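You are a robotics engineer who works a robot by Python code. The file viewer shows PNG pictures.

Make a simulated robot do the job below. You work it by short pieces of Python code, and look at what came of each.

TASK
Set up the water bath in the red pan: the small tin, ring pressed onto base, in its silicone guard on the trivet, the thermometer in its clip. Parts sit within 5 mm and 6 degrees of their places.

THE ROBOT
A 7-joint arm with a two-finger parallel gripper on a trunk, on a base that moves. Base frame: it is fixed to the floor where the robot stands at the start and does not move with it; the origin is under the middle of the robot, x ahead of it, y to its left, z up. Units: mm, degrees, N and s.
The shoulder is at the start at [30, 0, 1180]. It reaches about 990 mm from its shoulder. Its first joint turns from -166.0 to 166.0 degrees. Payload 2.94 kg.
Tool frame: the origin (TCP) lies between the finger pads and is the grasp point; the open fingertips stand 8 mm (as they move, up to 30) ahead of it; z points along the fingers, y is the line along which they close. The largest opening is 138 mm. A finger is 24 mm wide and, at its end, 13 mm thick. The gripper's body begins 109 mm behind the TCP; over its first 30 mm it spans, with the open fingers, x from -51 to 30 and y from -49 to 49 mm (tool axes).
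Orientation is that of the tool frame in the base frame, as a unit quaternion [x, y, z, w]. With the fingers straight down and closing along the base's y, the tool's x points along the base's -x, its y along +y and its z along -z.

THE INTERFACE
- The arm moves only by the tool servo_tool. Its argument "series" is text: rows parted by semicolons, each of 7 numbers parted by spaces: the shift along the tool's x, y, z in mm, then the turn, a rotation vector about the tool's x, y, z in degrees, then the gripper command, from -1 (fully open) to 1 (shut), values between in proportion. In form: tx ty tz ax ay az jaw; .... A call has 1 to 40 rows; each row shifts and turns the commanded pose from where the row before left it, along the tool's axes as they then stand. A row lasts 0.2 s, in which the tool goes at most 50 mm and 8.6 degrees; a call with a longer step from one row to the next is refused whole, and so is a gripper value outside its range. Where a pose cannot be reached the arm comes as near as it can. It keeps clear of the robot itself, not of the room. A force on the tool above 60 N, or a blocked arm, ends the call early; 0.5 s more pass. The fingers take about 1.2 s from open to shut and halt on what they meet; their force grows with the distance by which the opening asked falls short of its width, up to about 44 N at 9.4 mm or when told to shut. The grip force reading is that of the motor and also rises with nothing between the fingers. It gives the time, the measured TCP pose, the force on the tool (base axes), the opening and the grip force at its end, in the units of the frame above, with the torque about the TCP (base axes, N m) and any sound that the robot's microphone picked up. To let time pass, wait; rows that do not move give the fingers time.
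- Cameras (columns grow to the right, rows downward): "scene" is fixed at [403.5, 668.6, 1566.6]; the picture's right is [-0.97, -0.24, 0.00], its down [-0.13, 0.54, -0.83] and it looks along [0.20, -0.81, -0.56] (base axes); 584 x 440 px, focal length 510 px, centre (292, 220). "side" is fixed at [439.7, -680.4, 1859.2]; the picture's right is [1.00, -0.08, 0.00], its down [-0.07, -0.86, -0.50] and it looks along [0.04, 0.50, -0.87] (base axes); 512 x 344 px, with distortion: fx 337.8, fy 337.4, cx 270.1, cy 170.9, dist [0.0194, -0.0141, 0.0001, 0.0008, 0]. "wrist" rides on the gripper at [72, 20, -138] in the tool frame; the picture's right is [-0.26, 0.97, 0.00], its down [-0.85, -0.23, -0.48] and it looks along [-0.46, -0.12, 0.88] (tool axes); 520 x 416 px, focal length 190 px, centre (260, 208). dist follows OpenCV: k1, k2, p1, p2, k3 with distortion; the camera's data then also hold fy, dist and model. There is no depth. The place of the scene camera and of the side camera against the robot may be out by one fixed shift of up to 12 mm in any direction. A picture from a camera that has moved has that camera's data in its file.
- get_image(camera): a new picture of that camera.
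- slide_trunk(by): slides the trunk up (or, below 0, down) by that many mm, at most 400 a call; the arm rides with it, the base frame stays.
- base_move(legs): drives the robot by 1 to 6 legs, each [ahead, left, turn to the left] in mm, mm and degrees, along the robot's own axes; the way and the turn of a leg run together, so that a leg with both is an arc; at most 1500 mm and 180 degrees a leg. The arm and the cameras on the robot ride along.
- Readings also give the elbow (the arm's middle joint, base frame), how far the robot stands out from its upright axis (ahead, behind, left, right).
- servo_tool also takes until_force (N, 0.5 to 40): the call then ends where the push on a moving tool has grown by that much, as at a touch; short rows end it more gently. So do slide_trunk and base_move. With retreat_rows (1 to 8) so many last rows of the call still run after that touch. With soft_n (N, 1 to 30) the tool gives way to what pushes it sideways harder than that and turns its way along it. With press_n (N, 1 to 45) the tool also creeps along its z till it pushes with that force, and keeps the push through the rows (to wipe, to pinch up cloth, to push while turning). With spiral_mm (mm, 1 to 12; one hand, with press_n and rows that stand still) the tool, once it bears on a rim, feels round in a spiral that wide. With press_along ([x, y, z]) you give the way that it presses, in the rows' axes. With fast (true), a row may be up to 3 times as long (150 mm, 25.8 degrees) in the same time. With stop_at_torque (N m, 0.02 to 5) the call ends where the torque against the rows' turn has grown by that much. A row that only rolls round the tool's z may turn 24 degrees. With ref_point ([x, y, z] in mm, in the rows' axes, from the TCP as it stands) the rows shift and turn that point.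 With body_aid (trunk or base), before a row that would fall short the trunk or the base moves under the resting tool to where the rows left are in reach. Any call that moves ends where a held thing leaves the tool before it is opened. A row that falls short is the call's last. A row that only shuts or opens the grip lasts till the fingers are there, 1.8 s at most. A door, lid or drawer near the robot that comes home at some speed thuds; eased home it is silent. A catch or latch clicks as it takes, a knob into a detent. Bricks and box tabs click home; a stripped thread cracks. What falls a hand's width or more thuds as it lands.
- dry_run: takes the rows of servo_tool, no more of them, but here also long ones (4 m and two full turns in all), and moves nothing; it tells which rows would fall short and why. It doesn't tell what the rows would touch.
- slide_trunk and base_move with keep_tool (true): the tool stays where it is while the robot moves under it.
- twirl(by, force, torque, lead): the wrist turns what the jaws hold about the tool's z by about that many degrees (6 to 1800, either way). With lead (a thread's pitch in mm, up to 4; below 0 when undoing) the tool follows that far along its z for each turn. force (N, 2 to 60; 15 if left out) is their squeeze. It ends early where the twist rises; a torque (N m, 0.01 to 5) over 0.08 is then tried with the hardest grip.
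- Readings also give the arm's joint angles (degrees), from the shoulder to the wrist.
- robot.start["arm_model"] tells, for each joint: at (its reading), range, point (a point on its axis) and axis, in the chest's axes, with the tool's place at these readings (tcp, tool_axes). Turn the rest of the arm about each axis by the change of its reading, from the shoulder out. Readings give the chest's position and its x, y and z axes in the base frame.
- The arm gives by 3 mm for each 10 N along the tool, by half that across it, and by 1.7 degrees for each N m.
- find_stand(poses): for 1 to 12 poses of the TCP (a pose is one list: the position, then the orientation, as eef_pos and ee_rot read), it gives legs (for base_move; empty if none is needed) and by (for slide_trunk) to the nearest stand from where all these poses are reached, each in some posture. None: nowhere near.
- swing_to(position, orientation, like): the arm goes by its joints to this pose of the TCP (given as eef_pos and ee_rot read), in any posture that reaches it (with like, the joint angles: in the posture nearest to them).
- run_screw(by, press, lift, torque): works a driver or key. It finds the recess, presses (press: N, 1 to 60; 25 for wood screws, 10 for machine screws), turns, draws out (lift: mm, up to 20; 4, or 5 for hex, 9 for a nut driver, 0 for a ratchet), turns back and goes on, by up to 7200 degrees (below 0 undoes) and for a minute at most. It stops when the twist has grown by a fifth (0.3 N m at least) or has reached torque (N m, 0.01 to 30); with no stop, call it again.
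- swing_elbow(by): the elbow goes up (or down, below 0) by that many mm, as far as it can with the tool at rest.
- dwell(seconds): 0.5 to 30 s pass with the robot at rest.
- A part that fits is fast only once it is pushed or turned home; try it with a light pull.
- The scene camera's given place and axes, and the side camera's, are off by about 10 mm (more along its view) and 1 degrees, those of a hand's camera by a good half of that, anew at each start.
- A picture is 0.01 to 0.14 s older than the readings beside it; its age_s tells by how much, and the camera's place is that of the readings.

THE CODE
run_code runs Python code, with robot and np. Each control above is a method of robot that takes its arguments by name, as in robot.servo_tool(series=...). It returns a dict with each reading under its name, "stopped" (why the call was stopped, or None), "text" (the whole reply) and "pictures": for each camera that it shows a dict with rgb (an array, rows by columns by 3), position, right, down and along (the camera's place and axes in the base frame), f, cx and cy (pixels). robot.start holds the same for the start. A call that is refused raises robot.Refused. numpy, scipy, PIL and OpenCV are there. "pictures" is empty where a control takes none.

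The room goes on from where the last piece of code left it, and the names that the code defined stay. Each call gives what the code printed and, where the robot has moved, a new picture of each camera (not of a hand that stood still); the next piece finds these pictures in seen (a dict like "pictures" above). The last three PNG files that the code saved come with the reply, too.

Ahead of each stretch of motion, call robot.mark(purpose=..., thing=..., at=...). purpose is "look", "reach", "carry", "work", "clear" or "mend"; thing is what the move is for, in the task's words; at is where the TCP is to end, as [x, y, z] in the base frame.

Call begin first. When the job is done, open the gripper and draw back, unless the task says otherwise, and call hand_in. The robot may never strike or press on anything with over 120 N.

Request:
begin()

```text
The code runs in /workdir/runs/start0.
t: 0.0
eef_pos: [196.4, -279.1, 1251.0]
ee_rot: [0.0, 1.0, -0.001, 0.0]
ft_force: [-0.5, 0.3, 0.2]
ft_torque: [-0.03, -0.02, -0.01]
finger_gap: 137.7
finger_force: 0.0
joint angles: [6.7, -14.3, -42.9, 108.1, -9.8, 82.6, -47.5]
elbow: [-34.1, -14.5, 1533.1]
trunk travel left (down, up): [-401.0, 53.0]
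robot x, y, heading: [-1.6, -1.7, -0.0]
stands out: [283.0, 283.0, 283.0, 371.0]
chest position: [0.0, -0.9, 1180.9]
chest axes: [[1.0, 0.0, 0.0], [0.0, 1.0, 0.0], [0.0, 0.0, 1.0]]
at 0 s; pictures: scene, wrist, side
```

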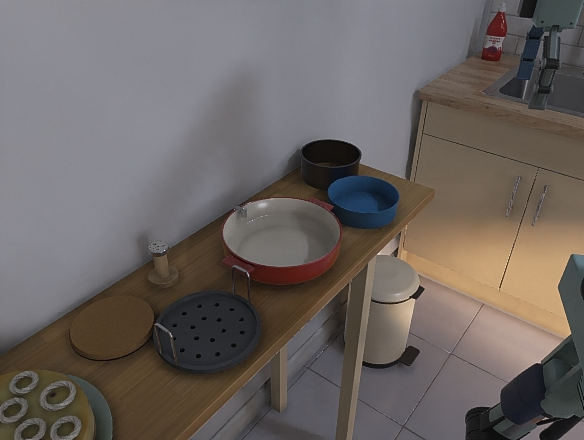

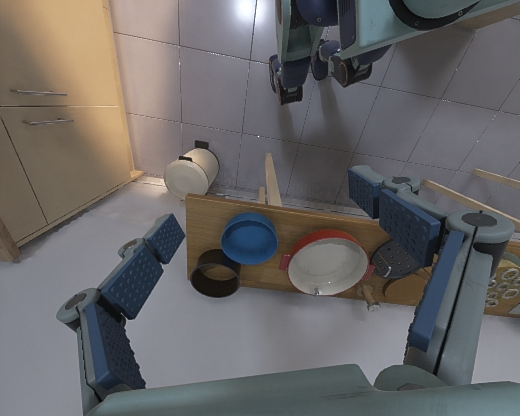

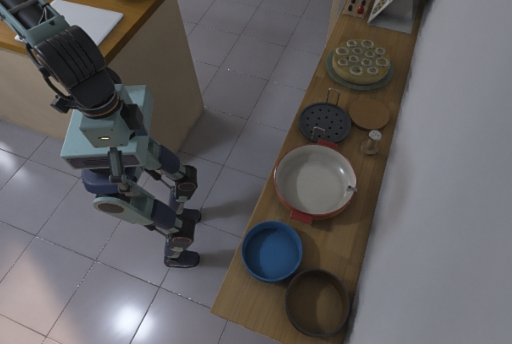

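```python
from PIL import Image
import cv2, json
print(robot.start.keys())
print(robot.start['text'])
print(robot.start['arm_model'])
P=robot.start['pictures']
for k,v in P.items():
    print(k,{a:b for a,b in v.items() if a!='rgb'})
def crop(p,box,s,name):
    im=Image.fromarray(p['rgb'] if isinstance(p,dict) else p).crop(box)
    im=im.resize((int(im.width*s),int(im.height*s)),Image.BICUBIC); im.save(name)
crop(P['scene'],(40,120,440,400),3.5,'a.png')
crop(P['side'],(220,70,420,344),5,'b.png')
crop(P['wrist'],(170,180,520,330),4,'c.png')
```

```text
dict_keys(['stopped', 'text', 't', 'eef_pos', 'ee_rot', 'ft_force', 'ft_torque', 'finger_gap', 'finger_force', 'joint angles', 'elbow', 'trunk travel left (down, up)', 'robot x, y, heading', 'stands out', 'chest position', 'chest axes', 'pictures', 'arm_model'])
t: 0.0
eef_pos: [196.4, -279.1, 1251.0]
ee_rot: [0.0, 1.0, -0.001, 0.0]
ft_force: [-0.5, 0.3, 0.2]
ft_torque: [-0.03, -0.02, -0.01]
finger_gap: 137.7
finger_force: 0.0
joint angles: [6.7, -14.3, -42.9, 108.1, -9.8, 82.6, -47.5]
elbow: [-34.1, -14.5, 1533.1]
trunk travel left (down, up): [-401.0, 53.0]
robot x, y, heading: [-1.6, -1.7, -0.0]
stands out: [283.0, 283.0, 283.0, 371.0]
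chest position: [0.0, -0.9, 1180.9]
chest axes: [[1.0, 0.0, 0.0], [0.0, 1.0, 0.0], [0.0, 0.0, 1.0]]
{'at': [6.69, -14.33, -42.93, 108.09, -9.79, 82.57, -47.48], 'range': [[-164.0, 164.0], [-84.0, 118.0], [-147.0, 147.0], [2.0, 147.0], [-164.0, 164.0], [-115.0, 115.0], [-172.0, 172.0]], 'point': [[30.0, 0.0, -140.0], [30.0, 0.0, 0.0], [3.5, 3.1, 104.6], [-37.1, -15.6, 355.0], [36.7, -104.5, 374.0], [196.3, -278.4, 343.4], [196.3, -278.4, 273.4]], 'axis': [[0.0, 0.0, -1.0], [0.1164, 0.9932, 0.0], [-0.2458, 0.0288, 0.9689], [0.7407, 0.6503, 0.1686], [0.6706, -0.7305, -0.1286], [0.7367, 0.6763, 0.0], [0.0005, -0.0004, -1.0]], 'slides': [False, False, False, False, False, False, False], 'tcp': [196.4, -278.5, 71.4], 'tool_axes': [[-1.0, -0.0005, -0.0005], [-0.0005, 1.0, -0.0004], [0.0005, -0.0004, -1.0]]}
scene {'position': array([ 403.5,  668.6, 1566.6]), 'right': array([-0.972 , -0.2351,  0.    ]), 'down': array([-0.131 ,  0.5416, -0.8303]), 'along': array([ 0.1952, -0.8071, -0.5573]), 'f': 510.4, 'cx': 292.0, 'cy': 220.0, 'age_s': 0.041}
wrist {'position': array([ 125.2, -258.2, 1390.5]), 'right': array([ 2.609e-01,  9.654e-01, -4.000e-04]), 'down': array([ 0.8481, -0.229 ,  0.4779]), 'along': array([ 0.4612, -0.1251, -0.8784]), 'f': 189.7, 'cx': 260.0, 'cy': 208.0, 'age_s': 0.045}
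side {'position': array([ 439.7, -680.4, 1859.2]), 'right': array([ 0.9969, -0.0784,  0.    ]), 'down': array([-0.068 , -0.8646, -0.4979]), 'along': array([ 0.039 ,  0.4964, -0.8672]), 'f': 337.8, 'cx': 270.1, 'cy': 170.9, 'fy': 337.4, 'dist': array([ 0.0194, -0.0141,  0.0001,  0.0008,  0.    ]), 'model': 'radial', 'age_s': 0.045}
at 0 s; pictures: a.png, b.png, c.png
```

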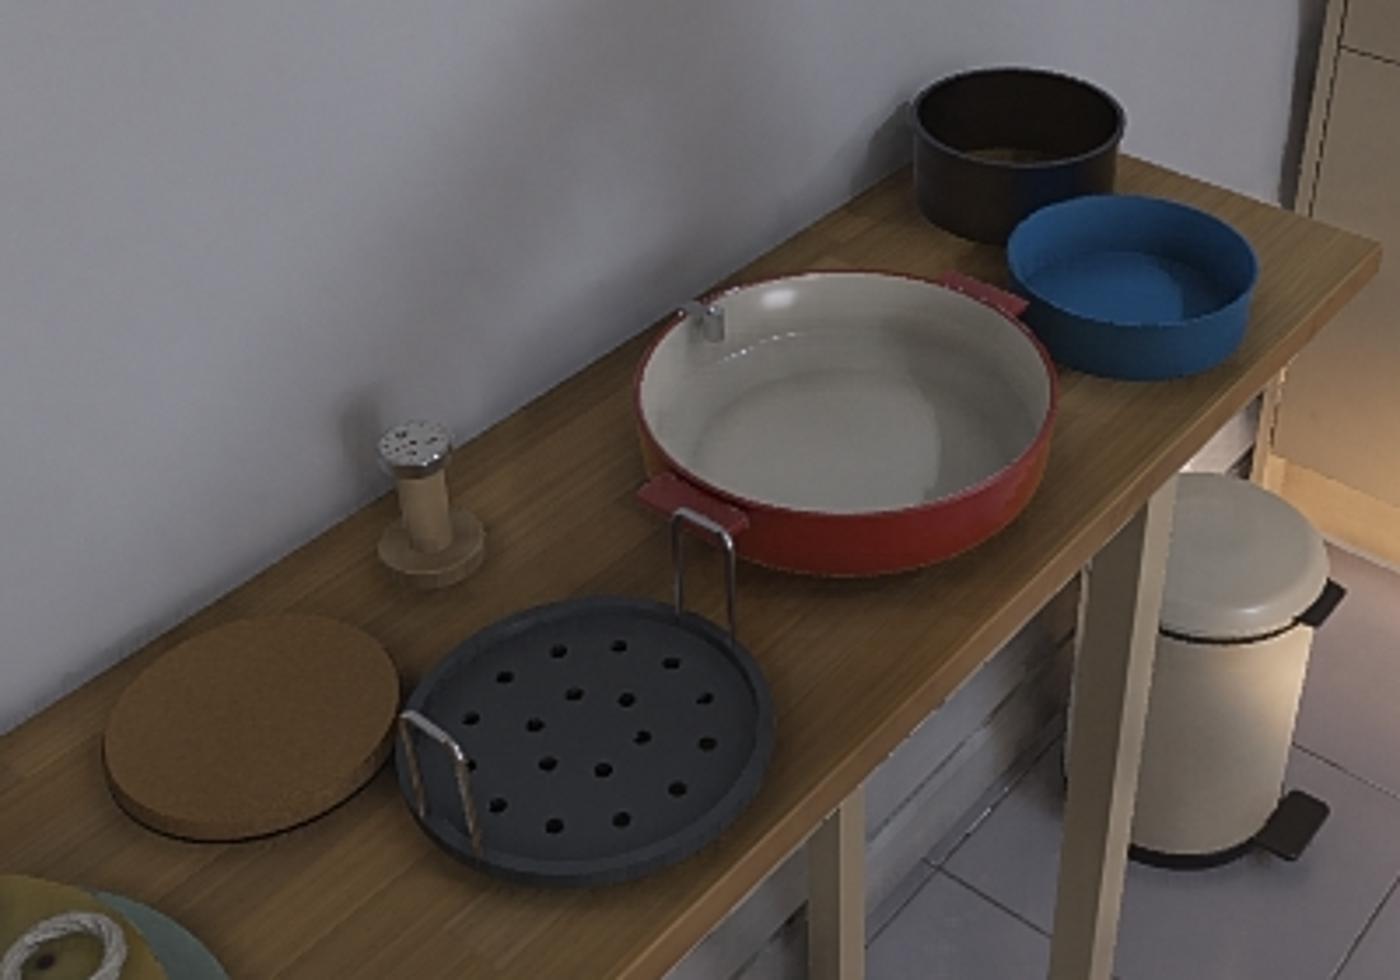

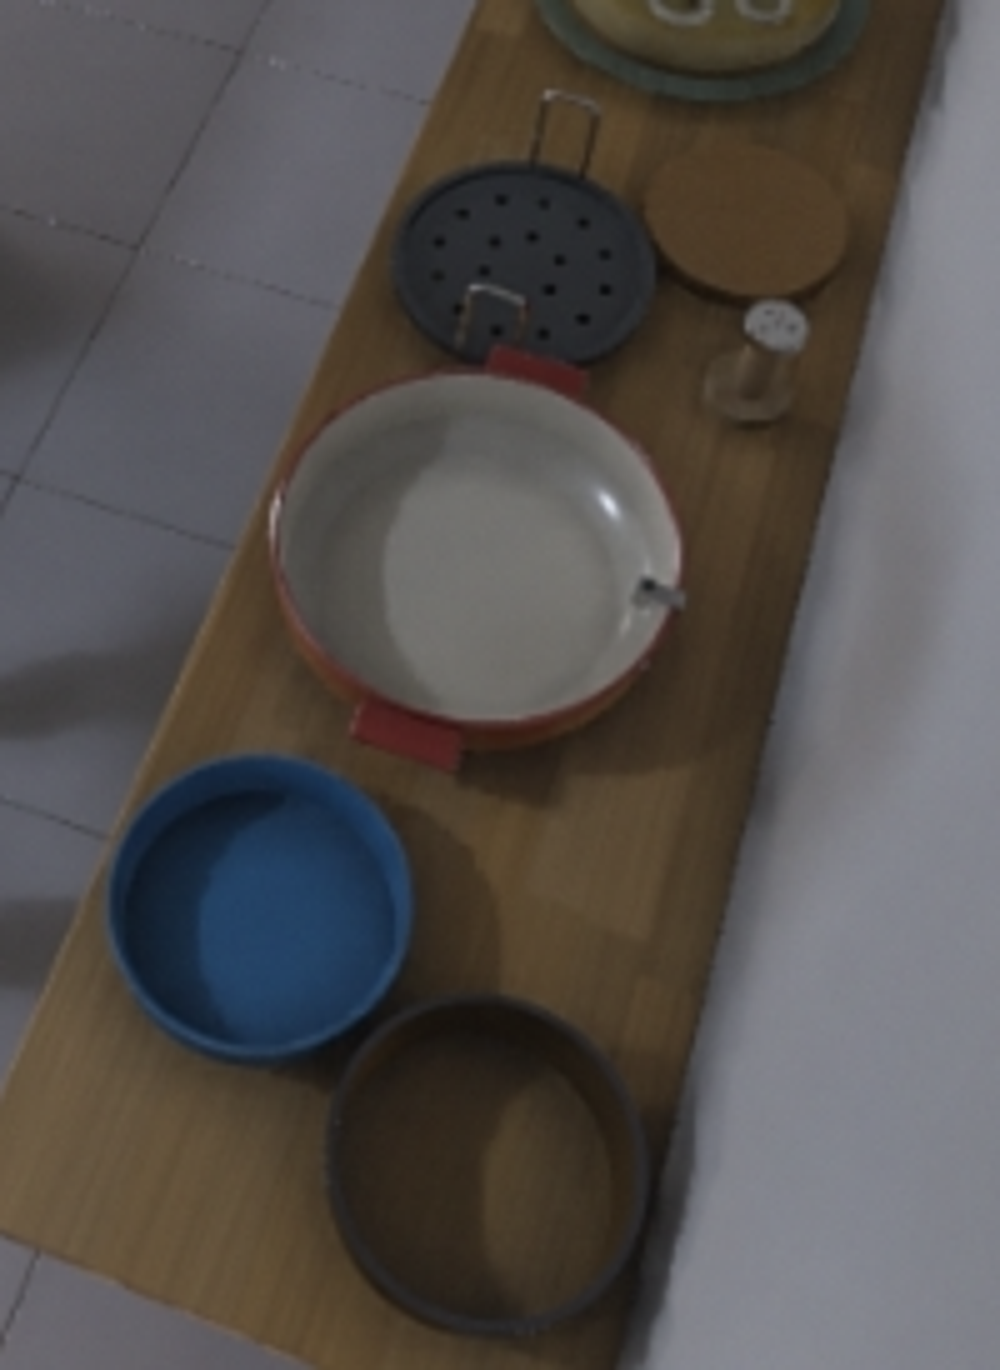

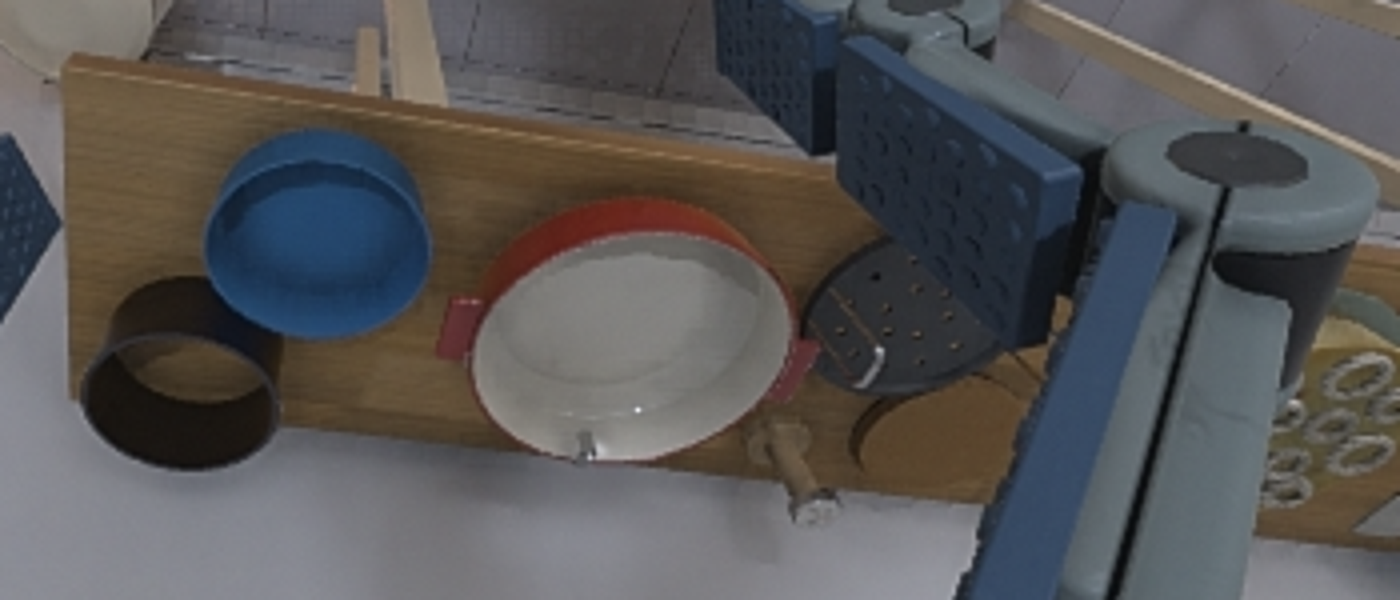

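```python
def grab(cam,n=8):
    ims=[]
    for i in range(n):
        r=robot.get_image(camera=cam); p=r['pictures'][cam]; ims.append(p['rgb'].astype(np.float32))
    p=dict(p); p['f32']=np.mean(ims,0); p['rgb']=np.clip(p['f32']+.5,0,255).astype(np.uint8); return p
S0=grab('scene');D0=grab('side');W0=grab('wrist')
def zoom(p,box,s,name,gain=1.0,gamma=1.0,grid=10,pts=None,lines=None):
    a=p['f32'] if 'f32' in p else p['rgb'].astype(np.float32)
    x0,y0,x1,y1=box
    a=a[y0:y1,x0:x1]
    a=np.clip(255*(np.clip(a*gain,0,255)/255)**gamma,0,255)
    a=cv2.resize(a,None,fx=s,fy=s,interpolation=cv2.INTER_CUBIC)
    a=np.ascontiguousarray(np.clip(a,0,255).astype(np.uint8))
    T=lambda u,v:((u-x0+.5)*s-.5,(v-y0+.5)*s-.5)
    if grid:
        for u in range((x0//grid+1)*grid,x1,grid):
            X=int(round(T(u,0)[0])); cv2.line(a,(X,0),(X,8),(255,255,0),1); cv2.putText(a,str(u),(X-12,20),0,.38,(255,255,0),1)
        for v in range((y0//grid+1)*grid,y1,grid):
            Y=int(round(T(0,v)[1])); cv2.line(a,(0,Y),(8,Y),(255,255,0),1); cv2.putText(a,str(v),(10,Y+4),0,.38,(255,255,0),1)
    if lines:
        for L,c in lines:
            for q in L:
                X,Y=T(*q)
                if np.isfinite(X) and abs(X)<1e4 and abs(Y)<1e4: cv2.circle(a,(int(round(X)),int(round(Y))),1,c,-1)
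    if pts is not None:
        for q in pts:
            X,Y=T(*q); cv2.drawMarker(a,(int(round(X)),int(round(Y))),(0,255,0),cv2.MARKER_CROSS,9,1)
    Image.fromarray(a).save(name)
zoom(S0,(60,230,270,385),6,'a.png',gain=1.5)
zoom(S0,(210,130,410,295),6,'b.png',gain=1.5)
zoom(D0,(285,80,400,175),10,'c.png',gain=1.7)
print(W0['position'],W0['right'],W0['along'])
```

```text
[ 125.2 -258.2 1390.5] [ 2.609e-01  9.654e-01 -4.000e-04] [ 0.4612 -0.1251 -0.8784]
at 0 s; pictures: a.png, b.png, c.png
```

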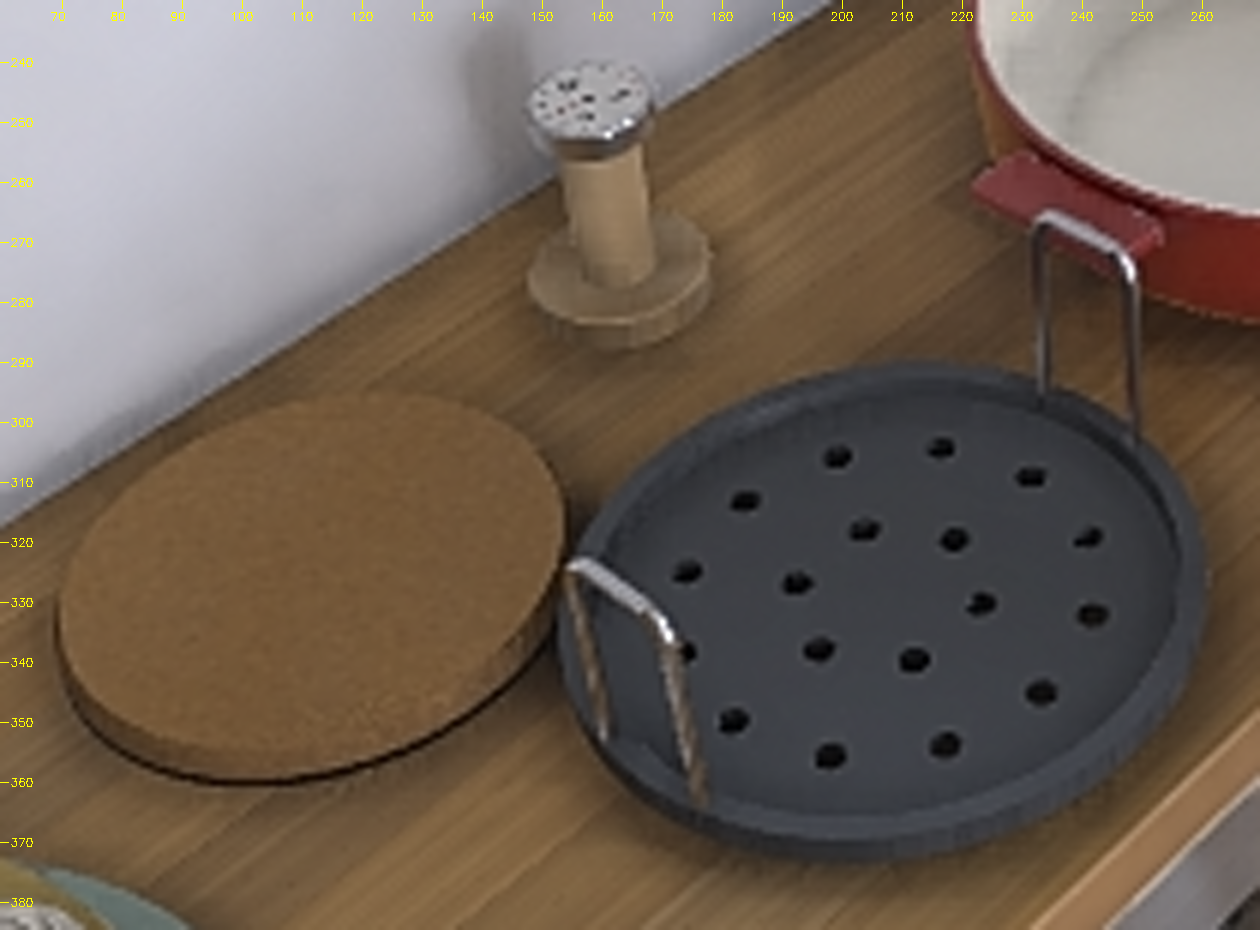

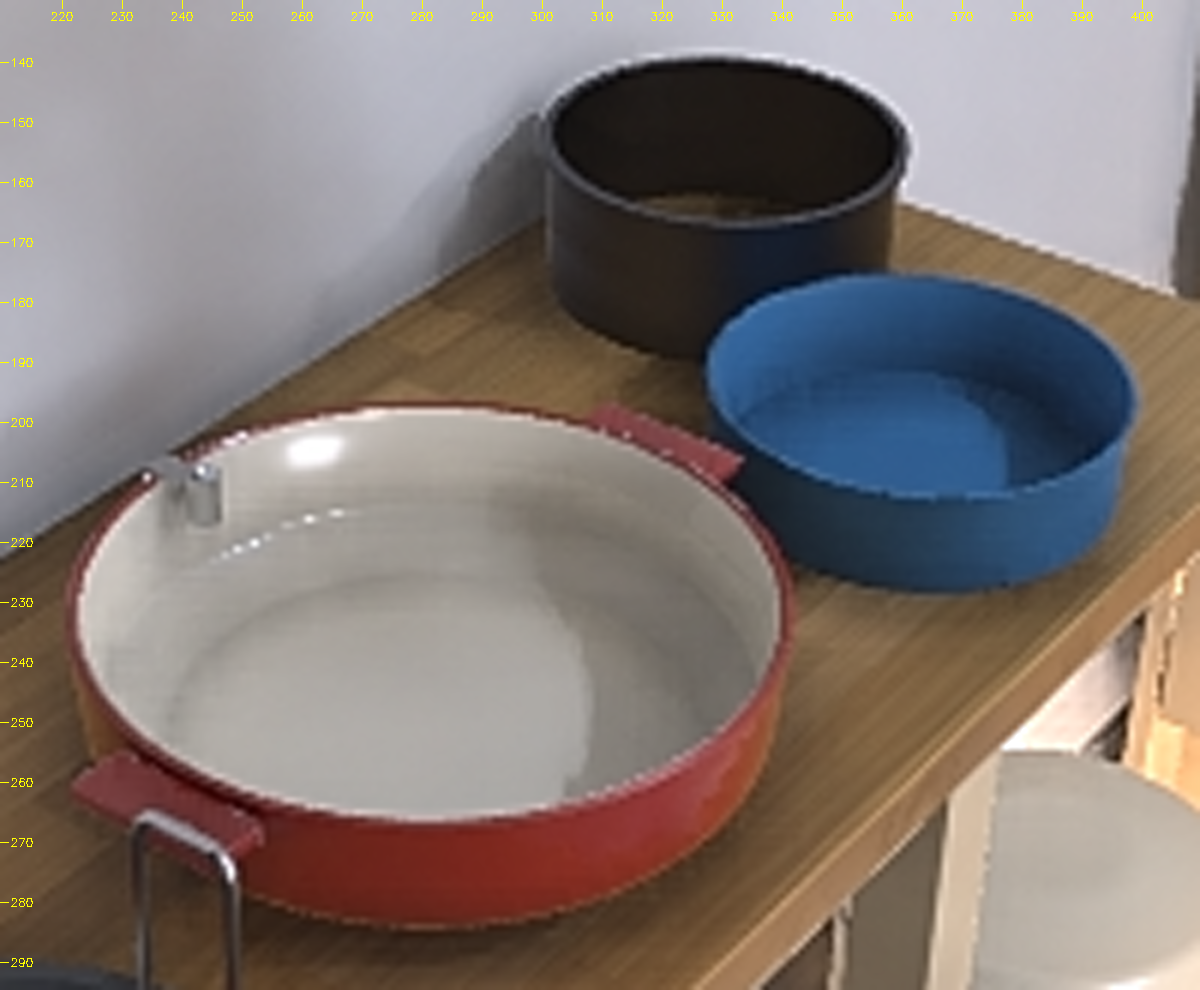

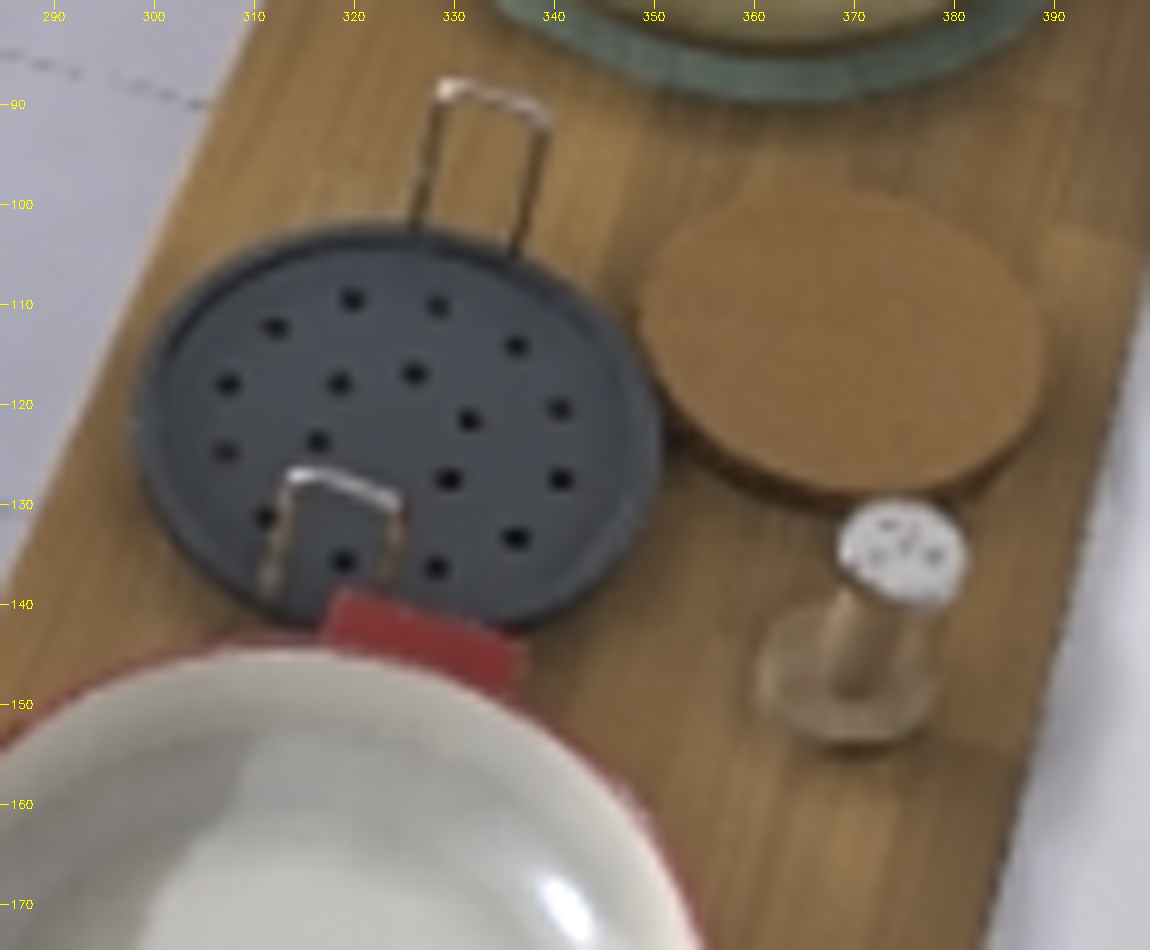

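```python
zoom(D0,(265,135,365,228),11,'a.png',gain=1.6)
zoom(D0,(235,215,360,344),8,'b.png',gain=1.8)
zoom(W0,(180,200,410,320),6,'c.png',gain=1.5)
```

```text
at 0 s; pictures: a.png, b.png, c.png
```

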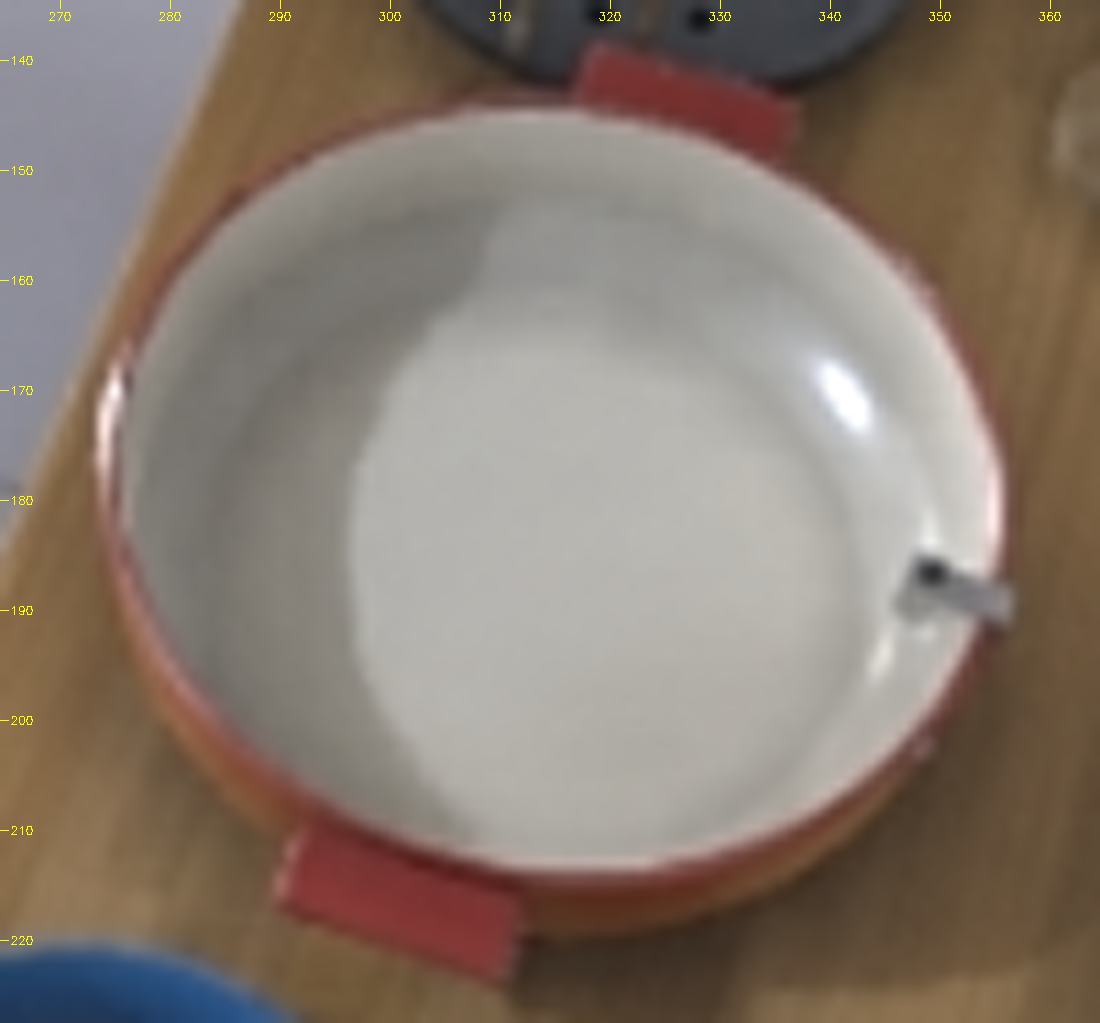

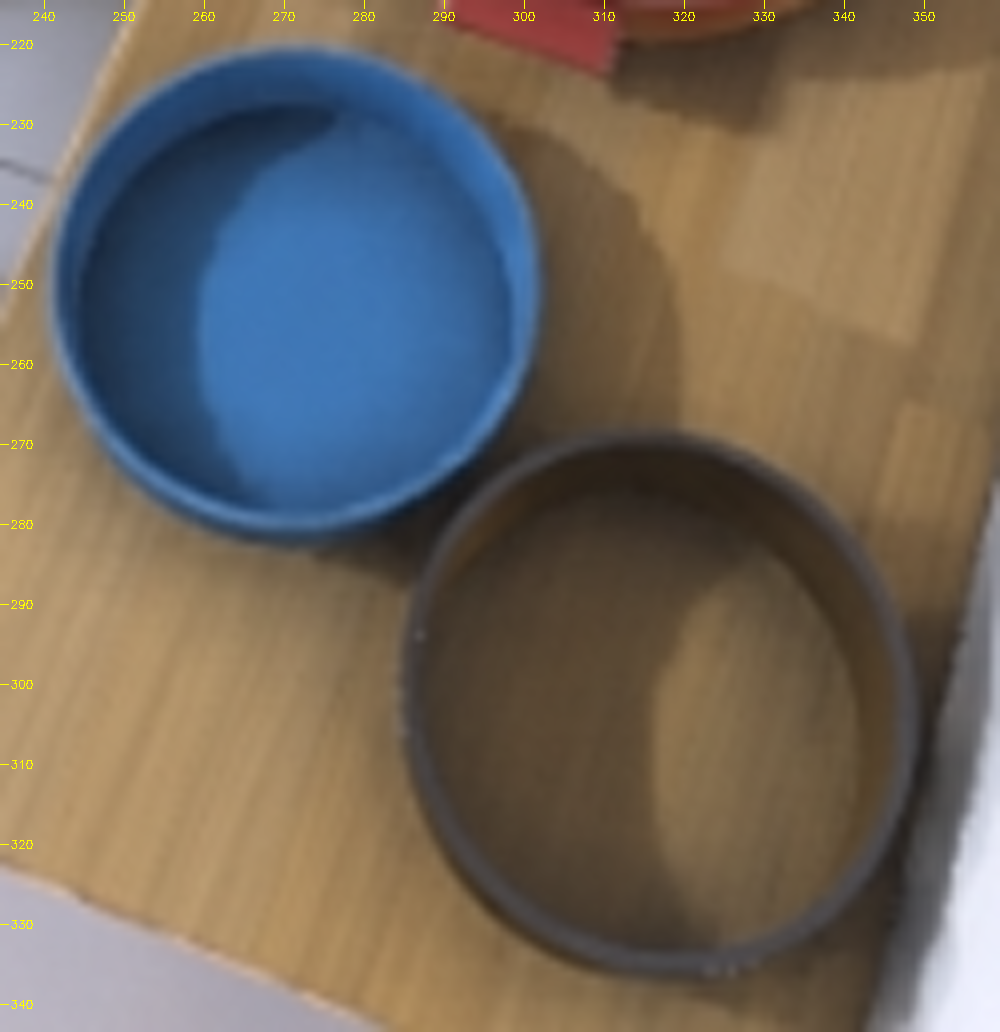

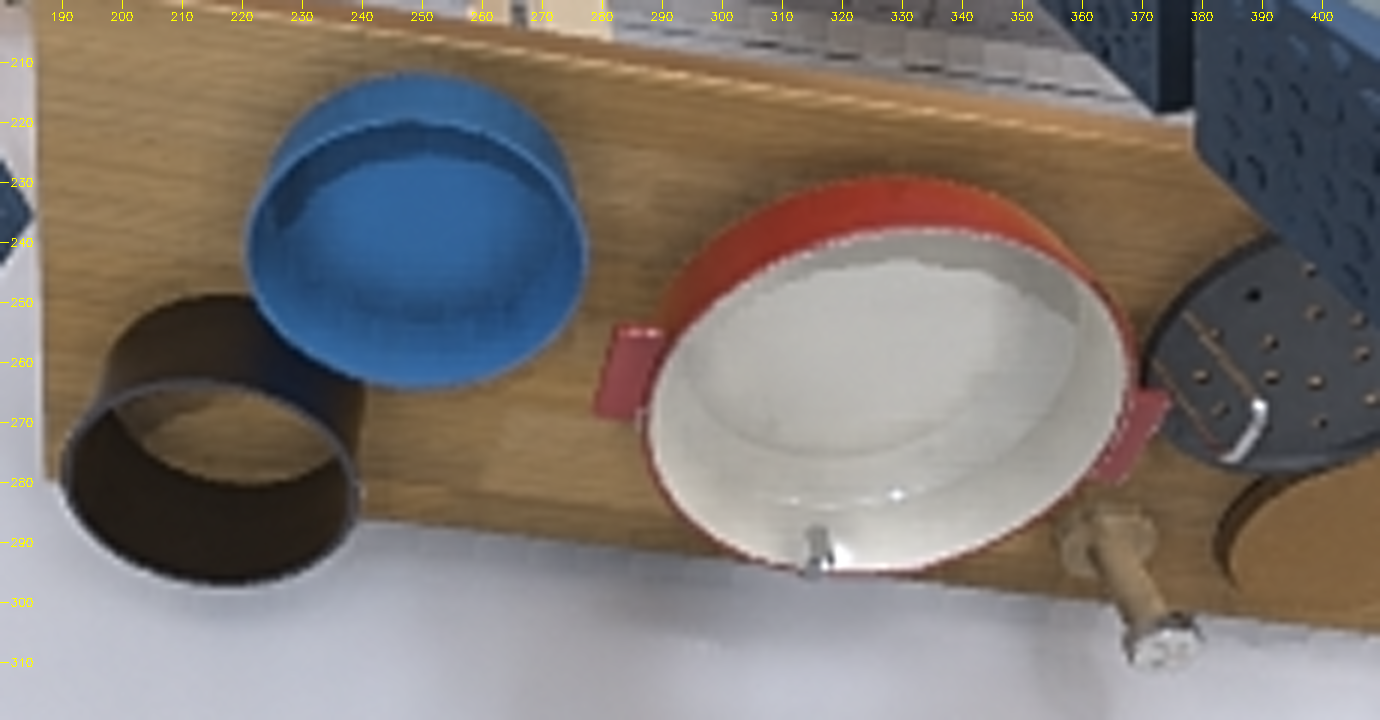

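```python
from scipy.spatial.transform import Rotation as Rot
from scipy.optimize import least_squares
def camR(p):
    M=np.array([p['right'],p['down'],p['along']]).T
    U,_,Vt=np.linalg.svd(M); return U@Vt
def cam(p,c=None):
    R=camR(p); o=np.array(p['position'],float)
    if c is not None:
        o=o+R@np.array(c[:3]); R=R@Rot.from_rotvec(np.radians(c[3:6])).as_matrix()
    return o,R
def proj(p,X,c=None):
    o,R=cam(p,c); q=(np.atleast_2d(X)-o)@R
    x=q[:,0]/q[:,2]; y=q[:,1]/q[:,2]
    if 'dist' in p:
        k1,k2,p1,p2,k3=p['dist']; r2=x*x+y*y; k=1+k1*r2+k2*r2**2+k3*r2**3
        x,y=x*k+2*p1*x*y+p2*(r2+2*x*x), y*k+p1*(r2+2*y*y)+2*p2*x*y
    return np.c_[p['f']*x+p['cx']-.5,p.get('fy',p['f'])*y+p['cy']-.5]
def ray(p,uv,c=None):
    o,R=cam(p,c); uv=np.atleast_2d(np.array(uv,float))
    x=(uv[:,0]+.5-p['cx'])/p['f']; y=(uv[:,1]+.5-p['cy'])/p.get('fy',p['f'])
    if 'dist' in p:
        k1,k2,p1,p2,k3=p['dist']; xd,yd=x.copy(),y.copy()
        for i in range(6):
            r2=x*x+y*y; k=1+k1*r2+k2*r2**2+k3*r2**3
            x,y=(xd-2*p1*x*y-p2*(r2+2*x*x))/k,(yd-p1*(r2+2*y*y)-2*p2*x*y)/k
    d=np.c_[x,y,np.ones_like(x)]@R.T
    return o,d/np.linalg.norm(d,axis=1)[:,None]
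def onz(p,uv,z,c=None):
    o,d=ray(p,uv,c); return o+d*((z-o[2])/d[:,2])[:,None]
def tri(obs):
    A=np.zeros((3,3));b=np.zeros(3);L=[]
    for p,uv,c in obs:
        o,d=ray(p,uv,c);d=d[0];M=np.eye(3)-np.outer(d,d);A+=M;b+=M@o;L.append((M,o))
    X=np.linalg.solve(A,b); return X,[round(float(np.linalg.norm(M@(X-o))),1) for M,o in L]
def Z(org,s): return lambda *pts:(np.array(pts,float)+.5)/s-.5+np.array(org)
sa=Z((60,230),6); sb=Z((210,130),6); dc=Z((285,80),10); da=Z((265,135),11); db=Z((235,215),8); wc=Z((180,200),6)
pts={
'dial':[('S0',sa((590,102))),('D0',dc((903,547))),('W0',wc((1168,648)))],
'clip':[('S0',sb((204,470))),('D0',da((932,571))),('W0',wc((821,555)))],
'h1a':[('S0',sa((1048,216))),('D0',dc((396,500))),('W0',wc((1232,457)))],
'h1b':[('S0',sa((1124,256))),('D0',dc((298,474))),('W0',wc((1261,408)))],
'h2a':[('S0',sa((578,566))),('D0',dc((542,114)))],
'h2b':[('S0',sa((662,620))),('D0',dc((449,88)))],
'pa':[('S0',sb((72,790))),('D0',da((800,102))),('W0',wc((1122,481)))],
'pb':[('D0',da((592,42))),('W0',wc((1171,393)))],
'pc':[('S0',sb((612,404))),('D0',da((507,988))),('W0',wc((594,417)))],
'pd':[('S0',sb((743,457))),('D0',da((275,908))),('W0',wc((620,327)))],
}
IM={'S0':S0,'D0':D0,'W0':W0}
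for k,v in pts.items():
    X,e=tri([(IM[n],uv,None) for n,uv in v]); print(k,X.round(1),e)
hs=sa((838,457),(941,448),(1031,476),(1088,537),(1093,615),(1041,692),(945,745),(830,755),(734,720),(682,651),(687,572),(745,501))
hd=dc((352,300),(438,306),(516,346),(560,409),(561,479),(516,538),(436,567),(343,561),(266,517),(226,452),(228,384),(275,327))
X,e=tri([(S0,hs.mean(0),None),(D0,hd.mean(0),None)]);print(X,e)
for p,h in((S0,hs),(D0,hd)):
    Q=onz(p,h,X[2]); c=Q.mean(0); print(c.round(1),np.degrees(np.arctan2(*(Q-c)[:,1::-1].T)).round(0),np.linalg.norm(Q-c,axis=1).round(1))
```

```text
dial [838.9 -43.3 965.5] [5.7, 15.0, 12.7]
clip [ 722.3 -226.6  956.4] [8.3, 12.1, 9.2]
h1a [674.  -17.1 971.5] [4.3, 13.5, 12.2]
h1b [644.1  -3.9 971. ] [5.9, 13.4, 11.9]
h2a [754.2 141.  960.1] [4.4, 4.4]
h2b [723.1 154.8 961.2] [4.4, 4.4]
pa [715.9 -57.6 942.6] [4.1, 13.5, 12.0]
pb [655.1 -30.1 939.2] [11.7, 11.7]
pc [ 592.5 -331.8  943.1] [6.0, 13.2, 11.0]
pd [ 535.  -305.2  942.9] [7.4, 13.2, 10.7]
[701.0554849   63.64005834 882.8754098 ] [5.8, 5.8]
[707.8  60.8 882.9] [ -54.  -84. -114. -144. -175.  155.  126.   96.   66.   36.    6.  -24.] [64.  63.9 63.5 63.2 63.5 63.8 64.4 63.8 63.  62.9 63.6 64.1]
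[695.2  62.4 882.9] [  95.   65.   34.    4.  -25.  -55.  -85. -115. -146. -175.  155.  125.] [61.7 61.7 62.1 62.2 62.5 62.4 61.5 62.1 61.9 61.7 62.3 62.3]
at 0 s; pictures: none, as the robot has not moved
```

```python
from scipy.ndimage import map_coordinates, gaussian_filter1d
# generic bundle: PAR name->array ; OBS list of functions
PAR={'cS':np.zeros(6),'cD':np.zeros(6),'cW':np.zeros(6)}
def cc(n,P=None):
    P=P or PAR
    c=P['c'+n[0]]
    return c+P['j'+n] if 'j'+n in P else c
for k,v in pts.items(): PAR[k]=tri([(IM[n],uv,None) for n,uv in v])[0]
PAR['holes']=np.array([701,62,883,63,-54.5])
def holepos(h,idx): 
    a=np.radians(h[4]-30*np.array(idx)); return np.c_[h[0]+h[3]*np.cos(a),h[1]+h[3]*np.sin(a),h[2]+0*a]
def circ(c,a): a=np.radians(np.atleast_1d(a)); return np.c_[c[0]+c[3]*np.cos(a),c[1]+c[3]*np.sin(a),c[2]+0*a]
def circres(p,cal,c,uv):
    Q=onz(p,uv,c[2],cal); a=np.degrees(np.arctan2(Q[:,1]-c[1],Q[:,0]-c[0]))
    q=proj(p,circ(c,a),cal); t=proj(p,circ(c,a+.5),cal)-q; t/=np.linalg.norm(t,axis=1)[:,None]
    d=uv-q; return d[:,0]*t[:,1]-d[:,1]*t[:,0]
CO={ # circle observations
'panin':[('S0',sb((80,610),(120,522),(300,418),(440,407),(600,433),(720,497),(781,610),(720,735),(600,797),(430,817),(250,790),(130,715))),
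         ('D0',da((545,108),(400,127),(250,200),(150,340),(120,500),(170,655),(300,790),(450,857),(600,870),(800,815),(940,690),(985,450),(900,275),(750,155))),
         ('W0',wc((648,420),(690,330),(800,254),(930,228),(1050,258),(1130,375),(1080,480),(950,555),(760,555),(680,500)))],
'guard':[('S0',sb((707,368),(760,305),(900,271),(1050,305),(1137,400),(1080,478),(950,499),(800,472),(730,425))),
         ('D0',db((300,46),(170,80),(80,180),(53,300),(90,425),(190,512),(300,532),(430,495),(520,390),(540,280),(500,160),(420,78))),
         ('W0',wc((245,250),(290,168),(420,118),(540,165),(588,260),(540,350),(420,389),(300,350)))],
'ring':[('S0',sb((543,135),(600,75),(720,52),(850,85),(908,148),(850,208),(740,229),(600,197))),
        ('D0',db((650,428),(520,462),(430,560),(400,690),(440,835),(540,940),(680,976),(820,922),(900,815),(919,720),(880,570),(780,467))),
        ('W0',wc((61,470),(100,408),(195,379),(310,412),(362,495),(320,562),(220,588),(110,552)))],
'crust':[('S0',sa((60,620),(120,500),(240,417),(360,393),(490,420),(565,520),(510,640),(380,732),(240,758),(110,715))),
        ('D0',dc((640,320),(690,220),(820,180),(970,225),(1043,340),(990,455),(860,492),(710,440)))],
'ringb':[('S0',sb((560,292),(600,330),(690,357))),('W0',wc((108,350),(150,310),(230,293)))],
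'guardb':[('S0',sb((810,567),(930,591),(1030,578),(1100,538))),('W0',wc((290,135),(350,86),(420,72),(490,88),(550,140)))],
'baseb':[('S0',sa((66,695),(130,762),(240,787),(380,760),(480,708),(545,640)))],
}
for k,z in (('panin',950),('guard',920),('ring',950),('crust',885),('ringb',870),('guardb',870),('baseb',870)):
    n,uv=CO[k][0]; Q=onz(IM[n],uv,z)
    A=np.c_[2*Q[:,:2],np.ones(len(Q))]; s=np.linalg.lstsq(A,(Q[:,:2]**2).sum(1),rcond=None)[0]
    PAR[k]=np.array([s[0],s[1],z,np.sqrt(s[2]+s[0]**2+s[1]**2)])
HO=[('S0',hs,np.arange(12)),('D0',hd,np.arange(12)-5)]
def extra(P):
    return np.r_[(P['ringb'][:2]-P['ring'][:2])*5,(P['guardb'][:2]-P['guard'][:2])*5,(P['baseb'][:2]-P['crust'][:2])*5,
      (P['ringb'][2]-P['guardb'][2])*3,(P['baseb'][2]-P['guardb'][2])*3,
      [(P[a][2]-P[b][2])*2 for a,b in (('h1a','h2a'),('h1b','h2b'),('h1a','h1b'),('pa','pb'),('pa','pc'),('pa','pd'))]]
def solve(verbose=True):
    keys=list(PAR); sz=[len(PAR[k]) for k in keys]; off=np.r_[0,np.cumsum(sz)]
    un=lambda x:{k:x[off[i]:off[i+1]] for i,k in enumerate(keys)}
    def res(x):
        P=un(x); r=[P['cS']/[8,8,11,.6,.6,.6],P['cD']/[8,8,11,.6,.6,.6],P['cW']/[3.5,3.5,5,.35,.35,.35]]
        for k in P:
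            if k[0]=='j': r.append(P[k]/[.4,.4,.4,.06,.06,.06])
        for k,v in pts.items():
            for n,uv in v: r.append((proj(IM[n],P[k],cc(n,P))-uv).ravel()/.6)
        for n,uv,idx in HO: r.append((proj(IM[n],holepos(P['holes'],idx),cc(n,P))-uv).ravel()/.4)
        for k,v in CO.items():
            for n,uv in v: r.append(circres(IM[n],cc(n,P),P[k],uv)/.5/max(1,np.sqrt(len(uv)/20)))
        r.append(extra(P)); return np.concatenate(r)
    s=least_squares(res,np.concatenate([PAR[k] for k in keys]),loss='soft_l1',f_scale=2.5,x_scale='jac')
    PAR.update({k:v.copy() for k,v in un(s.x).items()})
    sd=un(np.sqrt(np.diag(np.linalg.pinv(s.jac.T@s.jac))))
    print('rms',np.sqrt(np.mean(s.fun**2)))
    if verbose:
        for k in keys:
            if verbose is True or k in verbose: print(k,PAR[k].round(2 if k[0] in 'cj' else 1),'+-',sd[k].round(1))
np.set_printoptions(suppress=True,linewidth=160)
solve()
```

```text
rms 0.5852160110057791
cS [ -2.78 -13.9   -5.65  -0.97   0.76  -0.28] +- [6.1 6.1 8.3 0.2 0.3 0.2]
cD [ 4.72 -7.18  3.82  0.64 -0.39 -0.55] +- [5.7 5.6 6.9 0.3 0.3 0.3]
cW [-1.05 -2.54  3.05  0.05 -0.12  0.02] +- [3.3 3.4 4.4 0.2 0.2 0.2]
dial [829.2 -37.1 971.1] +- [6.9 5.  6.8]
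clip [ 713.18 -219.04  961.75] +- [6.1 4.5 6.9]
h1a [665.9 -11.7 976.8] +- [5.6 4.8 6.6]
h1b [636.8   1.1 976.9] +- [5.4 4.8 6.6]
h2a [741.6 154.9 976.7] +- [6.3 5.7 6.6]
h2b [711.6 167.8 976.9] +- [6.  5.7 6.6]
pa [706.7 -51.3 948.2] +- [6.  4.7 6.8]
pb [648.5 -25.8 948.1] +- [5.7 4.9 6.8]
pc [ 583.6 -322.9  948.2] +- [5.3 4.4 6.8]
pd [ 526.9 -296.9  948.2] +- [4.9 4.2 6.8]
holes [689.7  78.  899.2  61.8 -54.4] +- [5.8 5.1 7.2 0.6 0.3]
panin [ 616.4 -174.   955.4  121.8] +- [5.3 4.1 6.7 1.2]
guard [ 468.7 -386.   937.9   85.3] +- [4.6 4.3 6.9 0.9]
ring [ 572.1 -531.1  960.3   80.8] +- [5.4 5.1 6.8 0.9]
crust [858.41 109.91 902.41  72.5 ] +- [7.2 5.7 7.2 0.8]
ringb [ 572.1 -531.1  893.3   78. ] +- [5.4 5.1 7.2 1.6]
guardb [ 468.7 -386.   893.2   82.3] +- [4.6 4.3 7.2 1.3]
baseb [858.4 109.9 893.2  75.4] +- [7.2 5.7 7.2 1.1]
at 0 s; pictures: none, as the robot has not moved
```

```python
zt=PAR['baseb'][2]
print('front',onz(D0,[(212,312),(243,232),(287,135),(311,80)],zt,PAR['cD']).round(0))
print('back',onz(D0,[(343,340),(360,268),(383,175),(400,105)],zt,PAR['cD']).round(0))
print('backS',onz(S0,np.r_[sa((0,528),(830,0)),sb((0,565),(540,228))],zt,PAR['cS']).round(0))
n_=np.array([np.cos(np.radians(-24.3)),np.sin(np.radians(-24.3)),0]);t_=np.array([-n_[1],n_[0],0])
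print(onz(D0,[(212,312),(243,232),(287,135),(311,80)],zt,PAR['cD'])@n_, onz(S0,np.r_[sa((0,528),(830,0)),sb((0,565),(540,228))],zt,PAR['cS'])@n_)
def Rdown(a):
    a=np.radians(a); return np.array([[-np.sin(a),np.cos(a),0],[np.cos(a),np.sin(a),0],[0,0,-1]]).T
def quat(R): return Rot.from_matrix(R).as_quat()
def u(a): return np.array([np.cos(np.radians(a)),np.sin(np.radians(a)),0])
def pose(p,a): return [float(x) for x in np.r_[p,quat(Rdown(a))]]
PS=[pose([651,-5,960],65.7),pose(np.r_[PAR['panin'][:2],965]-91*u(65.7),65.7),
 pose(np.r_[PAR['guard'][:2],925]-84*u(10),10),pose(np.r_[PAR['panin'][:2],935]-84*u(10),10),
 pose(np.r_[PAR['ring'][:2],950]-77*u(10),10),pose(np.r_[PAR['crust'][:2],950]-77*u(10),10),pose(np.r_[PAR['crust'][:2],965],10),
 pose(PAR['dial'],65.7),pose(PAR['dial']+[0,0,110],65.7),pose(PAR['clip']+[0,0,20],65.7)]
print(robot.find_stand(poses=PS)['text'])
zoom(D0,(0,0,260,300),4,'a.png',gain=1.3,grid=20)
```

```text
front [[ 300. -530.  893.]
 [ 388. -313.  893.]
 [ 553.   36.  893.]
 [ 672.  297.  893.]]
back [[ 635. -619.  893.]
 [ 716. -442.  893.]
 [ 852. -147.  893.]
 [ 986.  145.  893.]]
backS [[ 965.  112.  893.]
 [ 822. -207.  893.]
 [ 805. -235.  893.]
 [ 659. -549.  893.]]
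[491.69540871 482.65062492 489.13265152 490.35764733] [833.71265098 834.67288578 830.21482769 826.60095166]
legs: [[300.0, 0.0, 0.0]]
by: 0.0
at 0 s; pictures: scene, wrist, side, a.png
```

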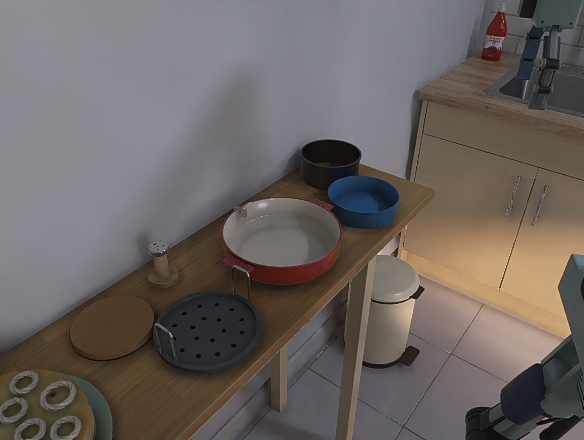

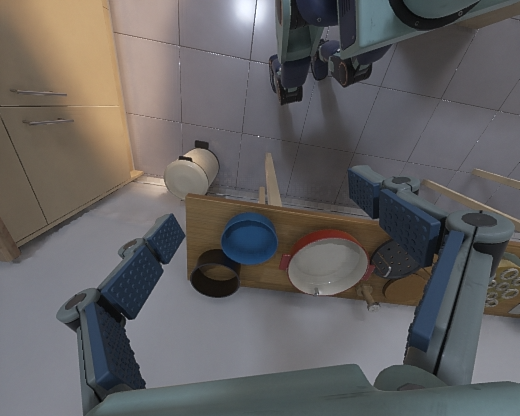

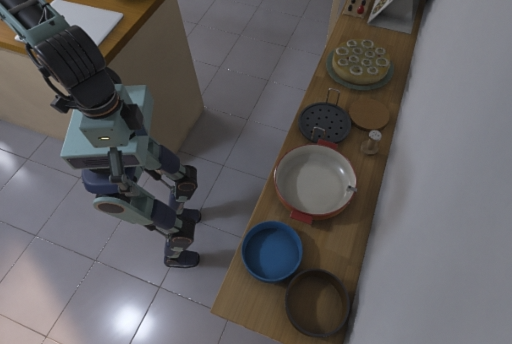

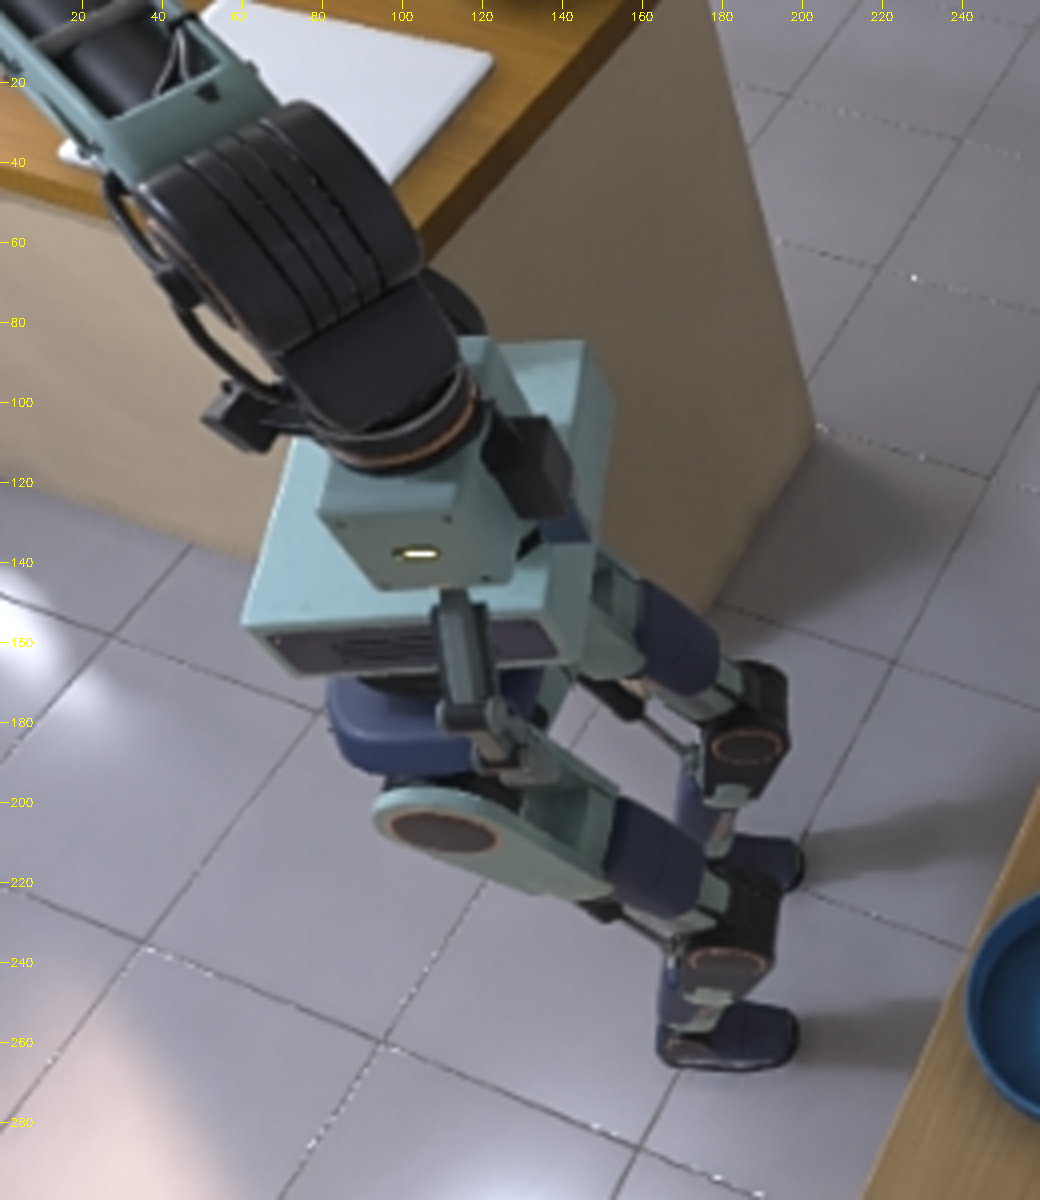

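```python
print('leg foot',onz(W0,[(268,153),(262,187)],0,PAR['cW']).round(0), onz(W0,[(268,153)],0,PAR['cW'])@n_,onz(W0,[(268,153)],0,PAR['cW'])@t_)
AM=robot.start['arm_model']
def fk(q):
    R=np.eye(3);T=np.zeros(3);P=[]
    for a,q0,p,ax in zip(q,AM['at'],AM['point'],AM['axis']):
        P.append(R@np.array(p)+T)
        r=Rot.from_rotvec(np.radians(a-q0)*np.array(ax)).as_matrix(); t=np.array(p)-r@np.array(p)
        T=R@t+T; R=R@r
    return R@np.array(AM['tcp'])+T,R@np.array(AM['tool_axes']).T,P
for e in (2,10,20,30,40,60):
    q=list(AM['at']);q[3]=e;P=fk(q)[2];print(e,np.linalg.norm(P[5]-P[1]).round(0))
for b in ([150,0],[180,0],[190,20],[210,30]):
    Q=[list(np.r_[np.array(p[:2])-b,p[2:]]) for p in PS]
    print(b,round(np.r_[b,0]@n_),[round(np.linalg.norm(np.array(p[:3])+[0,0,272]-[30,0,1180])) for p in Q],robot.find_stand(poses=Q)['text'])
```

```text
leg foot [[ 435. -283.    0.]
 [ 678. -392.    0.]] [513.17333498] [-78.99962961]
2 711.0
10 713.0
20 711.0
30 704.0
40 691.0
60 649.0
[150, 0] 137 [474, 478, 451, 402, 631, 612, 690, 653, 673, 581] legs: [[150.0, 0.0, 0.0]]
by: 0.0
[180, 0] 164 [444, 453, 438, 376, 617, 582, 660, 623, 644, 554] legs: [[75.0, 0.0, 0.0]]
by: 0.0
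[190, 20] 165 [435, 457, 452, 378, 630, 569, 647, 615, 636, 553] legs: [[75.0, -75.0, 0.0]]
by: 0.0
[210, 30] 179 [416, 448, 455, 367, 630, 548, 626, 596, 618, 540] legs: [[75.0, 0.0, 0.0]]
by: 0.0
at 0 s; pictures: scene, wrist, side
```

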